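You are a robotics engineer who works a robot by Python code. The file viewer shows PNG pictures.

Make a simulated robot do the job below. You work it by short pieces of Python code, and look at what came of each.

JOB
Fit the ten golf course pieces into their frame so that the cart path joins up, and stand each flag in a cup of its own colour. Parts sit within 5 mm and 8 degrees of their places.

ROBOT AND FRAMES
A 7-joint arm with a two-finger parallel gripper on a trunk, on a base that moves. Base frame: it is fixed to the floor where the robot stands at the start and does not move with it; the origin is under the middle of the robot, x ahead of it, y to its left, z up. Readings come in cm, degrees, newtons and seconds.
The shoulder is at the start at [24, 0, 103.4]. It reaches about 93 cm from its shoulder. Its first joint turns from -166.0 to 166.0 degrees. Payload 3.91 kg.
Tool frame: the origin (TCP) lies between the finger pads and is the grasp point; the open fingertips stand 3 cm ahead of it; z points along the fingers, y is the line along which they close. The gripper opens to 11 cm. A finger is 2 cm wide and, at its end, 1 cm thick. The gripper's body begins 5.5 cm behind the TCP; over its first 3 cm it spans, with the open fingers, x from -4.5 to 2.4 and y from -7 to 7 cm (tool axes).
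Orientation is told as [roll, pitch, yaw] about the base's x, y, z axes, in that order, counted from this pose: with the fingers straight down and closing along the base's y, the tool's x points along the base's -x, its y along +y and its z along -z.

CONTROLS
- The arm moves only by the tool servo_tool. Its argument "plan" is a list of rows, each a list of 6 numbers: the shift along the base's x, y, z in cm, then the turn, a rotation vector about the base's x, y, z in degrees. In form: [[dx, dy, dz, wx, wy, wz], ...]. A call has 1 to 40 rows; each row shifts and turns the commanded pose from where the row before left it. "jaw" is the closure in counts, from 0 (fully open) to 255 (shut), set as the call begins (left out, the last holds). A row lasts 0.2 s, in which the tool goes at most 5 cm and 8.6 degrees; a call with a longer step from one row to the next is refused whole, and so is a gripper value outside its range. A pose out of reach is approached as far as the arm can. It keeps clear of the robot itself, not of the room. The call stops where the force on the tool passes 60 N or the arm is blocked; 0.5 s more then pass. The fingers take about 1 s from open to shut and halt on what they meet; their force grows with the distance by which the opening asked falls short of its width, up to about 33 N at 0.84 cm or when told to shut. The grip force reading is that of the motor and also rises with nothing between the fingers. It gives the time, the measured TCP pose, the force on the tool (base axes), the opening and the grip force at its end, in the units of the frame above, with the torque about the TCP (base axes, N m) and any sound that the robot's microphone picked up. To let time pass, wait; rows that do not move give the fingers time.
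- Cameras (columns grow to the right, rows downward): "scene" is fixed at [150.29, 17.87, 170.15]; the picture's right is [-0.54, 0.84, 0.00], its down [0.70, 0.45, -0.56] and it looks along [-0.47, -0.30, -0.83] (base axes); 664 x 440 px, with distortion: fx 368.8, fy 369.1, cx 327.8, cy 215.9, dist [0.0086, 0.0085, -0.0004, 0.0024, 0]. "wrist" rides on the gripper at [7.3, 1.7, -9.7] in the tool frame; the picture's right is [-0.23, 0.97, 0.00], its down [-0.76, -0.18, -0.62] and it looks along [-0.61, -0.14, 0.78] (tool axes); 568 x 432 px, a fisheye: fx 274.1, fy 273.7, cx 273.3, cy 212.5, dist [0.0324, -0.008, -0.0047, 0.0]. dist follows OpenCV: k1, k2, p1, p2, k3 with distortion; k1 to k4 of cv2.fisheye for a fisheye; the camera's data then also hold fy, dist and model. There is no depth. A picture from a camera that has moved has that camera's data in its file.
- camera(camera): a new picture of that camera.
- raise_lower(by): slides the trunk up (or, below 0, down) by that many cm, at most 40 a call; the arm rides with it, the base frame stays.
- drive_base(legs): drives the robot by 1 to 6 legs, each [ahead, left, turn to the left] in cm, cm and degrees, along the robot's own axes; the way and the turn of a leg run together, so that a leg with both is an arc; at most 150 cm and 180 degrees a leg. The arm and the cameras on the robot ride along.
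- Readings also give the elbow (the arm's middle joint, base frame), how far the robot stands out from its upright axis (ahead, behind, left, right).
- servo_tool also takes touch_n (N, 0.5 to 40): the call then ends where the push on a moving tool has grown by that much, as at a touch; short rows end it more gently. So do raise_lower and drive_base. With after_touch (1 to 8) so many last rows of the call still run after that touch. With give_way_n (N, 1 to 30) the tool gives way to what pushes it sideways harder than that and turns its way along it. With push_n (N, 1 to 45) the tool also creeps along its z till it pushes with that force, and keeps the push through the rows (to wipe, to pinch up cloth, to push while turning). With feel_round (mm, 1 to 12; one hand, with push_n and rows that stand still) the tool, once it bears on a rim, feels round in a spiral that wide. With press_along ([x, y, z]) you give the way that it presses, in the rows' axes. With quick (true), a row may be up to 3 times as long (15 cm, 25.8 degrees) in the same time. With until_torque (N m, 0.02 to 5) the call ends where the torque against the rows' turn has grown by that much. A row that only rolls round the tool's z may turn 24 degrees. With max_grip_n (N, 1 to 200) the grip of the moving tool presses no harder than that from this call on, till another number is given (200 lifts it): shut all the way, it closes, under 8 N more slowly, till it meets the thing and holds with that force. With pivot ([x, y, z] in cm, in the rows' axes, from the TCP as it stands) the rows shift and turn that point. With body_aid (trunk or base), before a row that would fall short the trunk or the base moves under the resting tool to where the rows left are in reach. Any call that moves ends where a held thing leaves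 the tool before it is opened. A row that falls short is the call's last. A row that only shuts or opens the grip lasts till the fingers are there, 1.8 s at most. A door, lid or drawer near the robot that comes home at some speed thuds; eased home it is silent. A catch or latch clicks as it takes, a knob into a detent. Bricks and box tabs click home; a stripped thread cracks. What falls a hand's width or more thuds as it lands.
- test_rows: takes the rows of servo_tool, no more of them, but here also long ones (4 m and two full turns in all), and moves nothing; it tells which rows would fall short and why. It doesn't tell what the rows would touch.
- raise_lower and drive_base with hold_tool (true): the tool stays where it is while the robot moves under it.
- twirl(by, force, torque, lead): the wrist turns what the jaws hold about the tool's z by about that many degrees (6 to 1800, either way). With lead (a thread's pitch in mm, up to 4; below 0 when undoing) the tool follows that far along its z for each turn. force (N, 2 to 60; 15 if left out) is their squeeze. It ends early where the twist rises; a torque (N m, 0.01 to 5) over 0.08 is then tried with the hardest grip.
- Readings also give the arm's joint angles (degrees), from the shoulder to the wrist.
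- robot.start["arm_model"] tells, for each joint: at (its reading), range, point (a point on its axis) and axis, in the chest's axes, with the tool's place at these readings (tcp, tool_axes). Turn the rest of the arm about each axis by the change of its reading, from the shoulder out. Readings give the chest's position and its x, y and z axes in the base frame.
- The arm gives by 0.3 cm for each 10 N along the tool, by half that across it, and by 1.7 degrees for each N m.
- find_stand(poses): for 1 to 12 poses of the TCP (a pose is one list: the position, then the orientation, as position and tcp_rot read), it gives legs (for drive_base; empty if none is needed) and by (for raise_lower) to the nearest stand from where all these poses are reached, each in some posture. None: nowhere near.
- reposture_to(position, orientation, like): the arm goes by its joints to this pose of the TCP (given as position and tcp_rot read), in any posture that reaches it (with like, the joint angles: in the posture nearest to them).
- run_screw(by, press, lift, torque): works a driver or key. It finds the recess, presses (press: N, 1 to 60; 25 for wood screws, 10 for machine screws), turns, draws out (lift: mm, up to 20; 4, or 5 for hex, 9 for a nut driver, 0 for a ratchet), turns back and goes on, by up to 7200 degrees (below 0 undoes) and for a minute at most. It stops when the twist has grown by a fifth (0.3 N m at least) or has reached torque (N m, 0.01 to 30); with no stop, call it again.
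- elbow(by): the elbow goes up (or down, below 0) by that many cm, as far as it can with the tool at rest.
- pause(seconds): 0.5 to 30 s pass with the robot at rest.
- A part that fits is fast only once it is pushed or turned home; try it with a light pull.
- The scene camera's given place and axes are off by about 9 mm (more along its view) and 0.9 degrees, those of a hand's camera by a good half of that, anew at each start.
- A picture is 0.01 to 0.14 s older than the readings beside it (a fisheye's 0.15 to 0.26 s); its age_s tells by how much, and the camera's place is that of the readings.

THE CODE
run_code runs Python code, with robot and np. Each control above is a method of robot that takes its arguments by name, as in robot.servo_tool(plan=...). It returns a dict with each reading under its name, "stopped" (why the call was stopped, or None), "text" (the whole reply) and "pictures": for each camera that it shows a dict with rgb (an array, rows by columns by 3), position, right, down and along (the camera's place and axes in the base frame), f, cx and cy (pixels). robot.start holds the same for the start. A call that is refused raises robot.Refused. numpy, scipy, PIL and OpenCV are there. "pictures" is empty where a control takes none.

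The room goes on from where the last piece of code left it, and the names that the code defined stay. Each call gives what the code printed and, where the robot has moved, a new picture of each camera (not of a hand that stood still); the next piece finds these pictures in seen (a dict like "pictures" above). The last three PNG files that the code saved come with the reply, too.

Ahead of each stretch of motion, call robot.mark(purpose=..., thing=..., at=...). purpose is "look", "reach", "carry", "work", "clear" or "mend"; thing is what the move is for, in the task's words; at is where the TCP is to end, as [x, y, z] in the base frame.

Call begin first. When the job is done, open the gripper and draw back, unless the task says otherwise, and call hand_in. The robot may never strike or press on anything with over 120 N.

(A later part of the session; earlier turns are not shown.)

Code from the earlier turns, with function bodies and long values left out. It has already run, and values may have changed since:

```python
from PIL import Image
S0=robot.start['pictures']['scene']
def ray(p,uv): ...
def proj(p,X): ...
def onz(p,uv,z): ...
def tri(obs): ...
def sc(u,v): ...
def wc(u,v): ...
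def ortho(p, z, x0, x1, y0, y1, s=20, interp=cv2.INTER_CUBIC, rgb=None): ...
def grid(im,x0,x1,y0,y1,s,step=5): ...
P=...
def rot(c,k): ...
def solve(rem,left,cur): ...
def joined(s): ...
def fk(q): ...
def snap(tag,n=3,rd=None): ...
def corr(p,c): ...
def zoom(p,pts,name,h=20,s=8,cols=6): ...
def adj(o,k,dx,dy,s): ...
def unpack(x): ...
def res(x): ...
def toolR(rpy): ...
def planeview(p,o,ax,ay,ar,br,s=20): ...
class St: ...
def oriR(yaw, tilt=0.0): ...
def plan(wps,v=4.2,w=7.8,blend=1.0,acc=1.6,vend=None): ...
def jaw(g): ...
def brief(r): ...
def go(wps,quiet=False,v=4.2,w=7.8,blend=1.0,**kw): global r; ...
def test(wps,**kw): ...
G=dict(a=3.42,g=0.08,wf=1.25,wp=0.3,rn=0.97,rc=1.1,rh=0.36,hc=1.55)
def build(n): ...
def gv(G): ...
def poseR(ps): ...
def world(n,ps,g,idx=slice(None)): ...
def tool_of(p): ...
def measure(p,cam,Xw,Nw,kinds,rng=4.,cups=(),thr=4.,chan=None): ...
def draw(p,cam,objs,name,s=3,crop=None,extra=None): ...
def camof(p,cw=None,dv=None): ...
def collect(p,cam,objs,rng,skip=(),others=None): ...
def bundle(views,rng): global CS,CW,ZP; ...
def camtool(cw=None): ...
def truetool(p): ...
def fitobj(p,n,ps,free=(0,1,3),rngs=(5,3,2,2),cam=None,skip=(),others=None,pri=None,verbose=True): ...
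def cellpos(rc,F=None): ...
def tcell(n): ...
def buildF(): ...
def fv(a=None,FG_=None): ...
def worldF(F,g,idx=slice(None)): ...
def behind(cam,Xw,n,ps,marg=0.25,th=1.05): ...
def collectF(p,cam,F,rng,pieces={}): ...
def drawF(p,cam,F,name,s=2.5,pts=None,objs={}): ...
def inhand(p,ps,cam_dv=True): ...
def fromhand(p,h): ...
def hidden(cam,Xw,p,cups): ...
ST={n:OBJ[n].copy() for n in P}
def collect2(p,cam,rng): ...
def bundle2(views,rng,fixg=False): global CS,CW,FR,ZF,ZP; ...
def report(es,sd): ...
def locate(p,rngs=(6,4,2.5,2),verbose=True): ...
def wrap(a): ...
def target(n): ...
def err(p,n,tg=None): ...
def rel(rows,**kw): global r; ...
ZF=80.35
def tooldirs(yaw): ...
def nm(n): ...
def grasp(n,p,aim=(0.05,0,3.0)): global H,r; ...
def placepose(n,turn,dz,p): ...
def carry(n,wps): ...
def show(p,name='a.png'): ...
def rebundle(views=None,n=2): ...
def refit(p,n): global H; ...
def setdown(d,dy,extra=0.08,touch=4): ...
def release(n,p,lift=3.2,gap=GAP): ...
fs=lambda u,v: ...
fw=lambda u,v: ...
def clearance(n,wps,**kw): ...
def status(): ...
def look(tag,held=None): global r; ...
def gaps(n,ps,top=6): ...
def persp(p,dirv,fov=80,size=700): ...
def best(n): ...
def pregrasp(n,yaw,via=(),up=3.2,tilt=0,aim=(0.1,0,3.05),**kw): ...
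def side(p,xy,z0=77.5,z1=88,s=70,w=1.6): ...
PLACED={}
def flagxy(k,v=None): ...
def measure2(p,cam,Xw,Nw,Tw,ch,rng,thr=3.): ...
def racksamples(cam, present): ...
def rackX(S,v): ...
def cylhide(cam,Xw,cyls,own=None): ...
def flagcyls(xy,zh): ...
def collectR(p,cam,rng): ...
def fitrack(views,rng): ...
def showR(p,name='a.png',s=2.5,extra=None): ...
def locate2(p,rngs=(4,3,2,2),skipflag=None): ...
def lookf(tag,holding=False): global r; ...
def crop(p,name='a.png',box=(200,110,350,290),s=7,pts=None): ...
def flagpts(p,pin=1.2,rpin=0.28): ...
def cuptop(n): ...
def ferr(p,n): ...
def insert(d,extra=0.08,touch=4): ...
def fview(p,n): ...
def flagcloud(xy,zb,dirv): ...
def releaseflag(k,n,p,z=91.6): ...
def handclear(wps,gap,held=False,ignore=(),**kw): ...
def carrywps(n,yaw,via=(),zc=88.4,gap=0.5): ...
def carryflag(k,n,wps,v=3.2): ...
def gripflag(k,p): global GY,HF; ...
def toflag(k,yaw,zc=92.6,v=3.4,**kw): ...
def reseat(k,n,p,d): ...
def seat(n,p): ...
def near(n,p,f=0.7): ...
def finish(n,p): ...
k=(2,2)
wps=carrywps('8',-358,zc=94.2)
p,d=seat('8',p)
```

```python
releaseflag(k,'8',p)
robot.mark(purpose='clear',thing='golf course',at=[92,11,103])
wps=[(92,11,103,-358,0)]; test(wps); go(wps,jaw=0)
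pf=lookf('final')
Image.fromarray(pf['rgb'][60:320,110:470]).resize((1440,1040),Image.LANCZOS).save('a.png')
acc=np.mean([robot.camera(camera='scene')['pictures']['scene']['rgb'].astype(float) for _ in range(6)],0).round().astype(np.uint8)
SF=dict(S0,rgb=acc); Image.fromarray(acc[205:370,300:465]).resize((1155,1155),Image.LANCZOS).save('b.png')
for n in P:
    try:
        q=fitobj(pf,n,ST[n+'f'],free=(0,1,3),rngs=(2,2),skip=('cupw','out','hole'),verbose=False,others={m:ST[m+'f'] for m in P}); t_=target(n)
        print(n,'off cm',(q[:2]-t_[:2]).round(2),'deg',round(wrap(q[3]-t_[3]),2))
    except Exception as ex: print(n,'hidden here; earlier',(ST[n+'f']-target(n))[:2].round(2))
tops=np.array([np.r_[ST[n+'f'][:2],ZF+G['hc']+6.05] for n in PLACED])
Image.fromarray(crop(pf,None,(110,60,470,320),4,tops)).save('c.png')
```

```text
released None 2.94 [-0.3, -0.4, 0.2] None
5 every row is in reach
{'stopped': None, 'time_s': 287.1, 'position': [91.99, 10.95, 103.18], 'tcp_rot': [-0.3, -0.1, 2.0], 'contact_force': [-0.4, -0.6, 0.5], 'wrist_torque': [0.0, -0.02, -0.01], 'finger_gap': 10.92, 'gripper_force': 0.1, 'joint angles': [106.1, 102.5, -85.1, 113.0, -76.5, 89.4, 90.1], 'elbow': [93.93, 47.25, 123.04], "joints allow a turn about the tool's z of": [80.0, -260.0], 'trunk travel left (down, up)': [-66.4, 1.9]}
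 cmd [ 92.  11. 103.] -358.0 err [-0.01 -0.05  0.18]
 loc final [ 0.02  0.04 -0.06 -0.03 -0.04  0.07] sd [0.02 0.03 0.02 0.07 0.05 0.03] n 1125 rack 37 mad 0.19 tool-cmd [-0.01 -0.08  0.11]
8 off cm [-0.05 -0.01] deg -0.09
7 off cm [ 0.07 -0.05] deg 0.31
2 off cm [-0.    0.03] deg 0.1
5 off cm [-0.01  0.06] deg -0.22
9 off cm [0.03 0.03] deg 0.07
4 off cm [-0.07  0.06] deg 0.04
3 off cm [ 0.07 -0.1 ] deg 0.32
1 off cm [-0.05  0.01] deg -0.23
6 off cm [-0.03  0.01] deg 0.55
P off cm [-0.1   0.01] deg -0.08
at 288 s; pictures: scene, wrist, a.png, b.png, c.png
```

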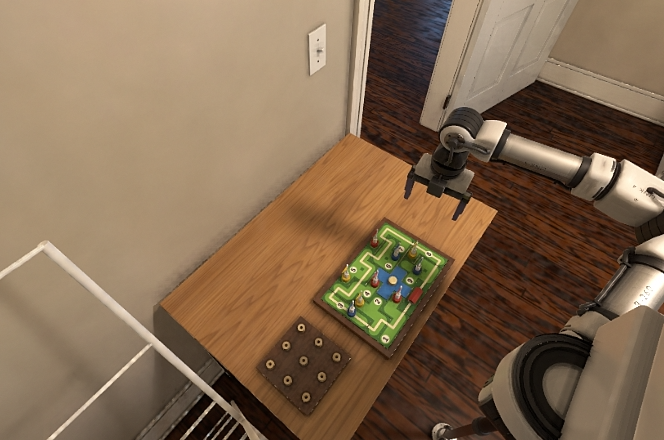

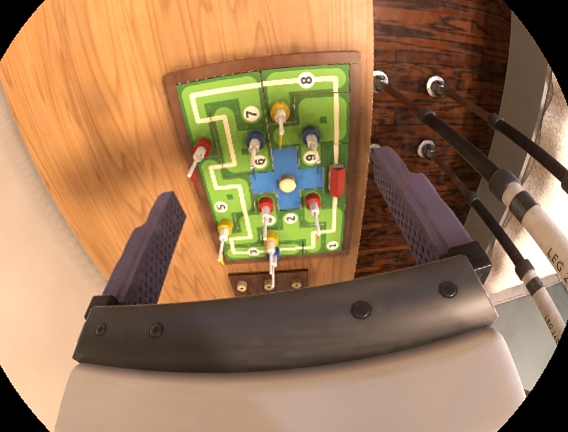

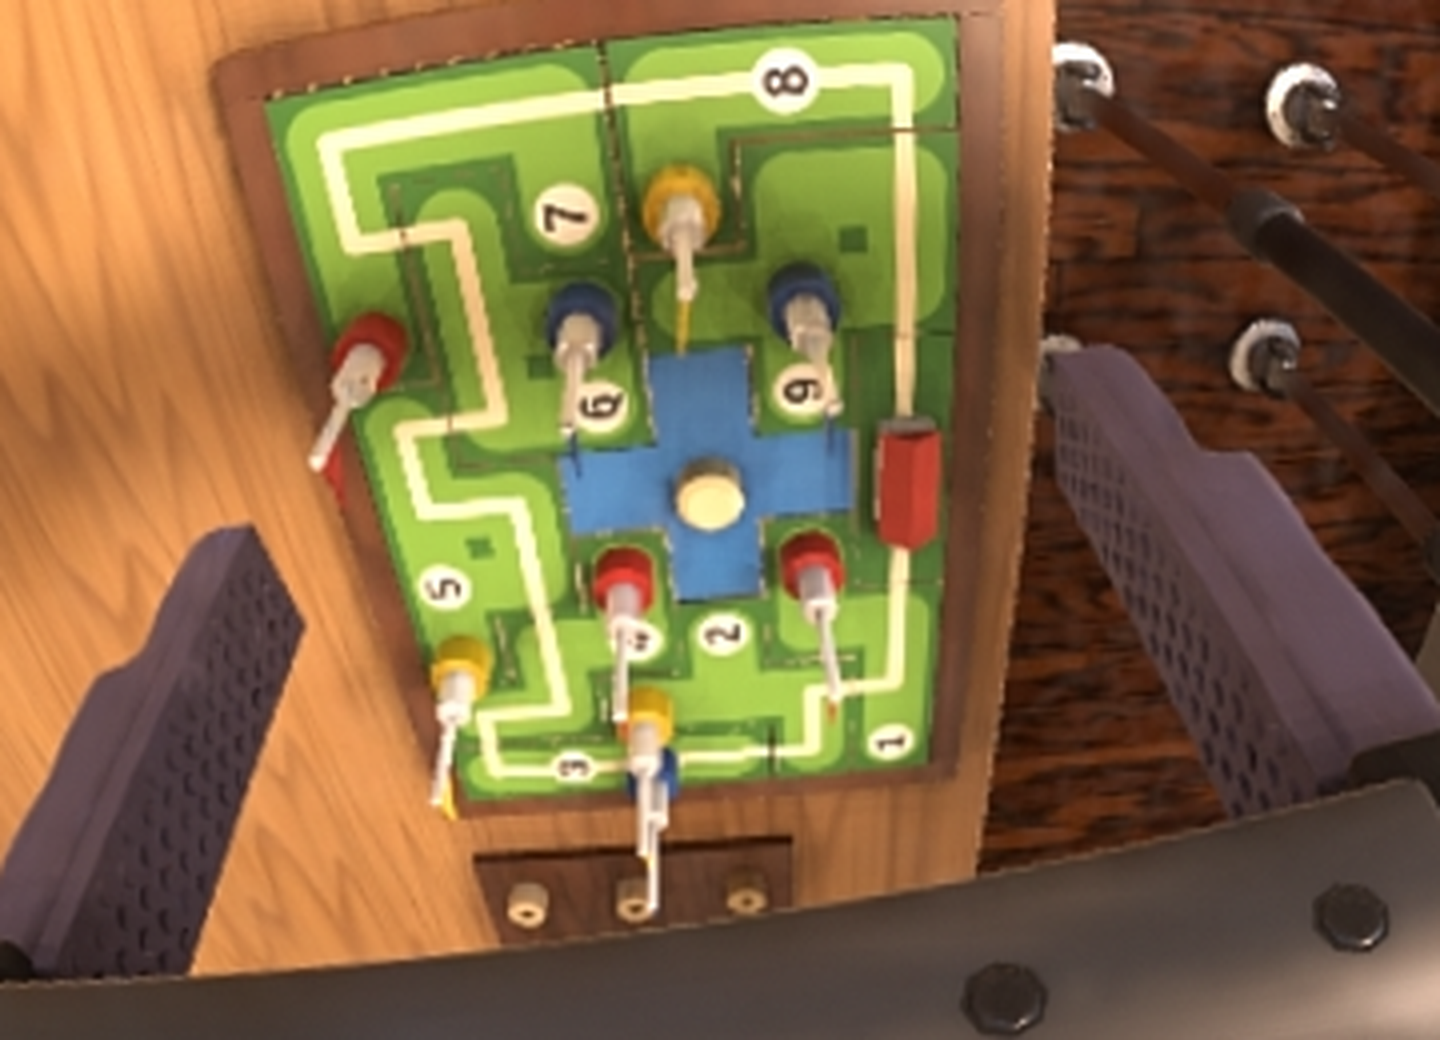

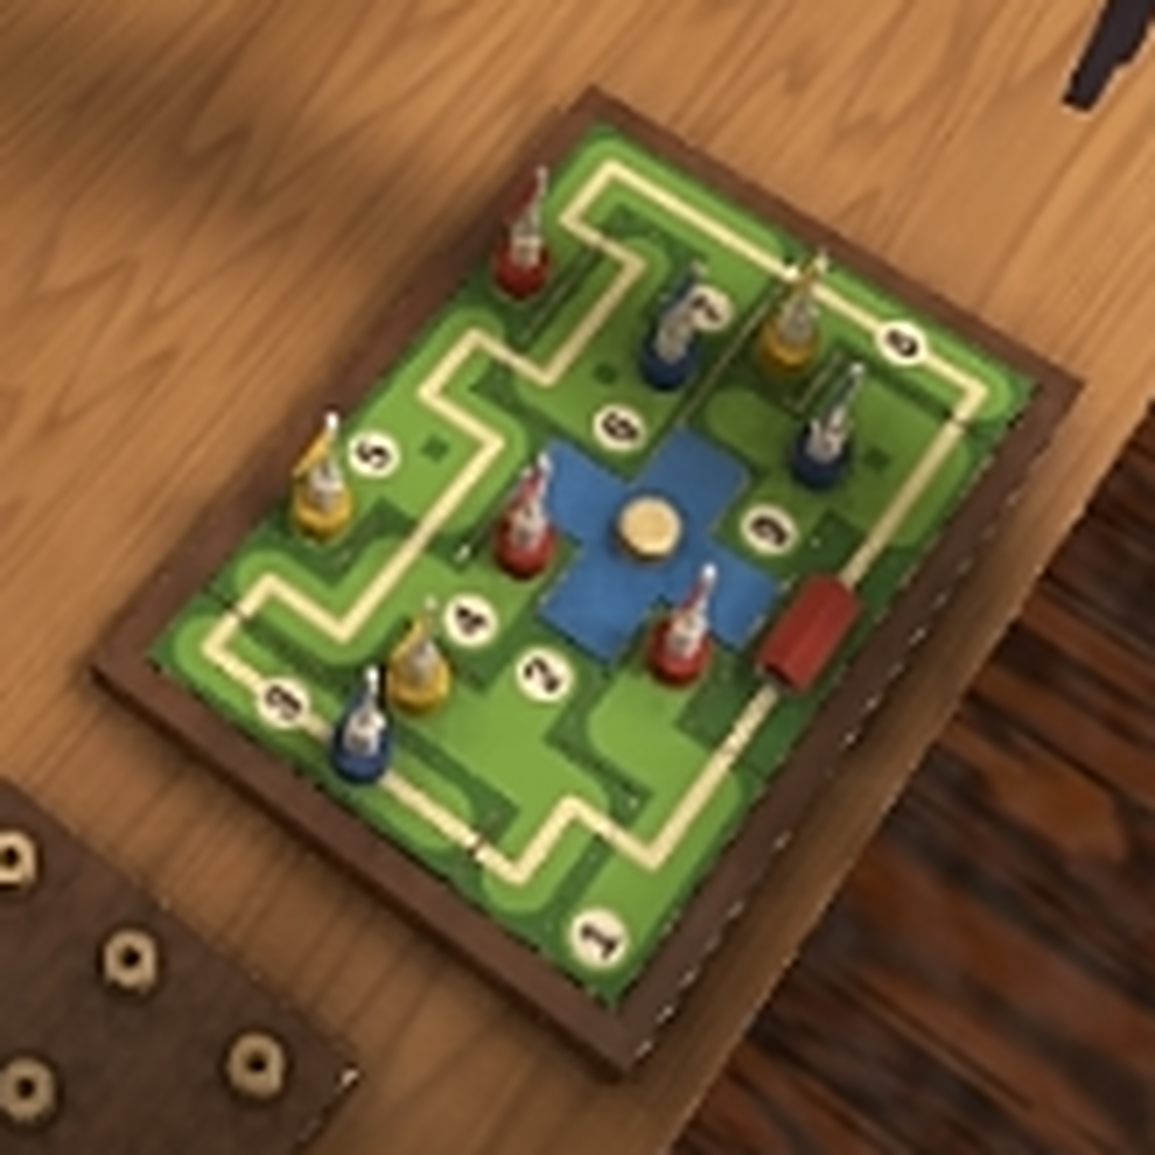

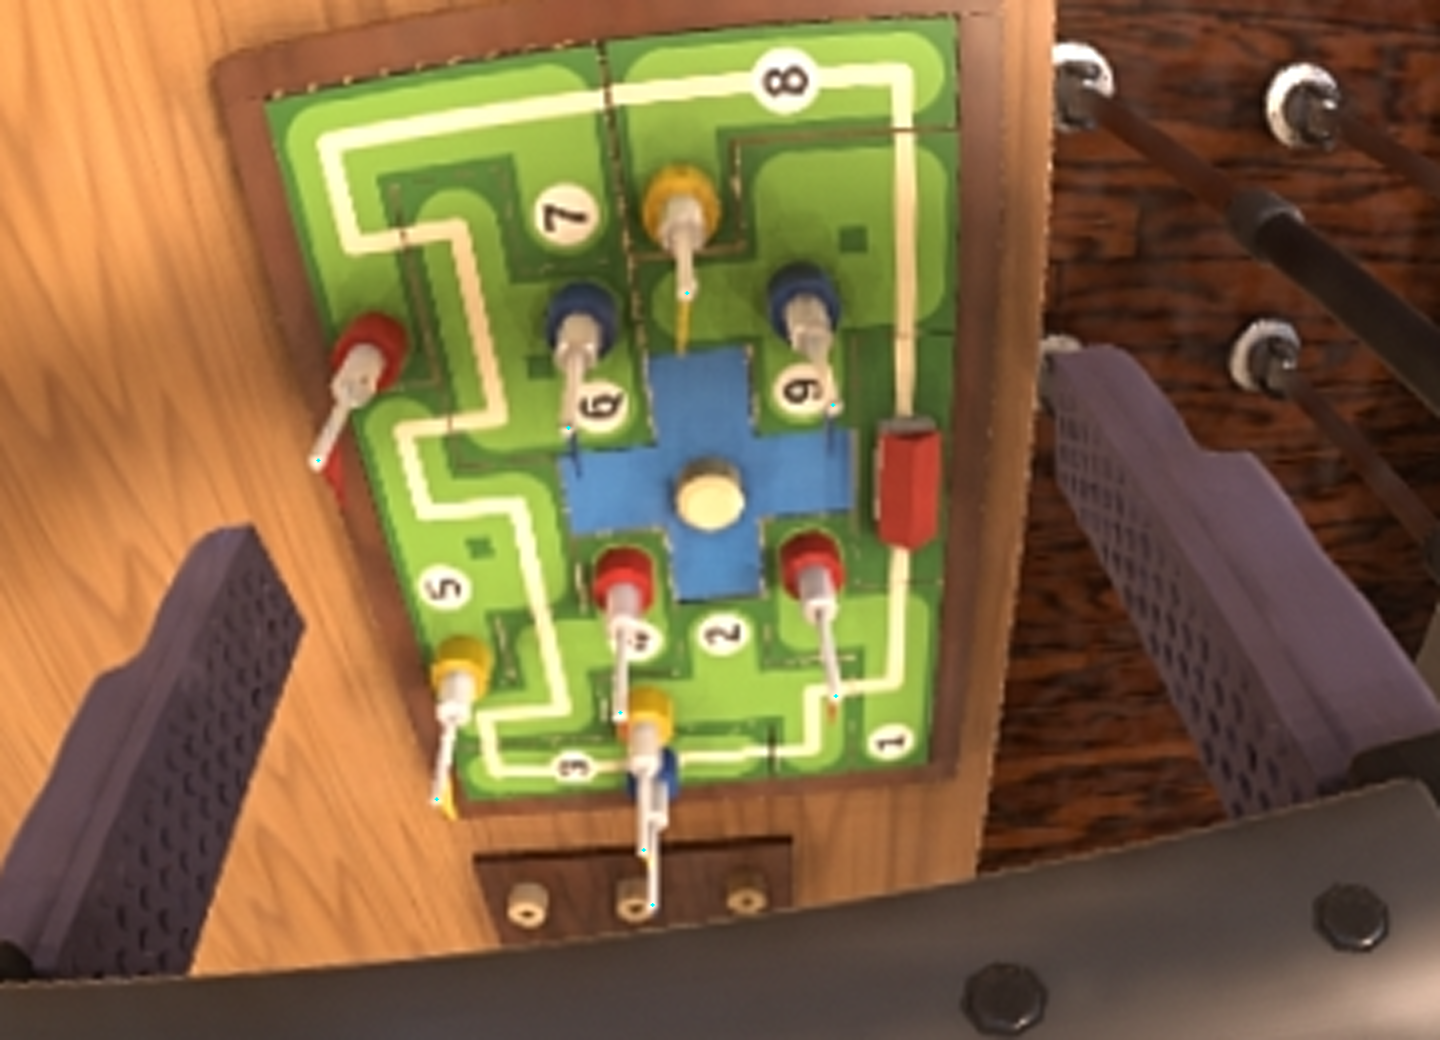

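Request:
hand_in()

```text
Handed in.
```

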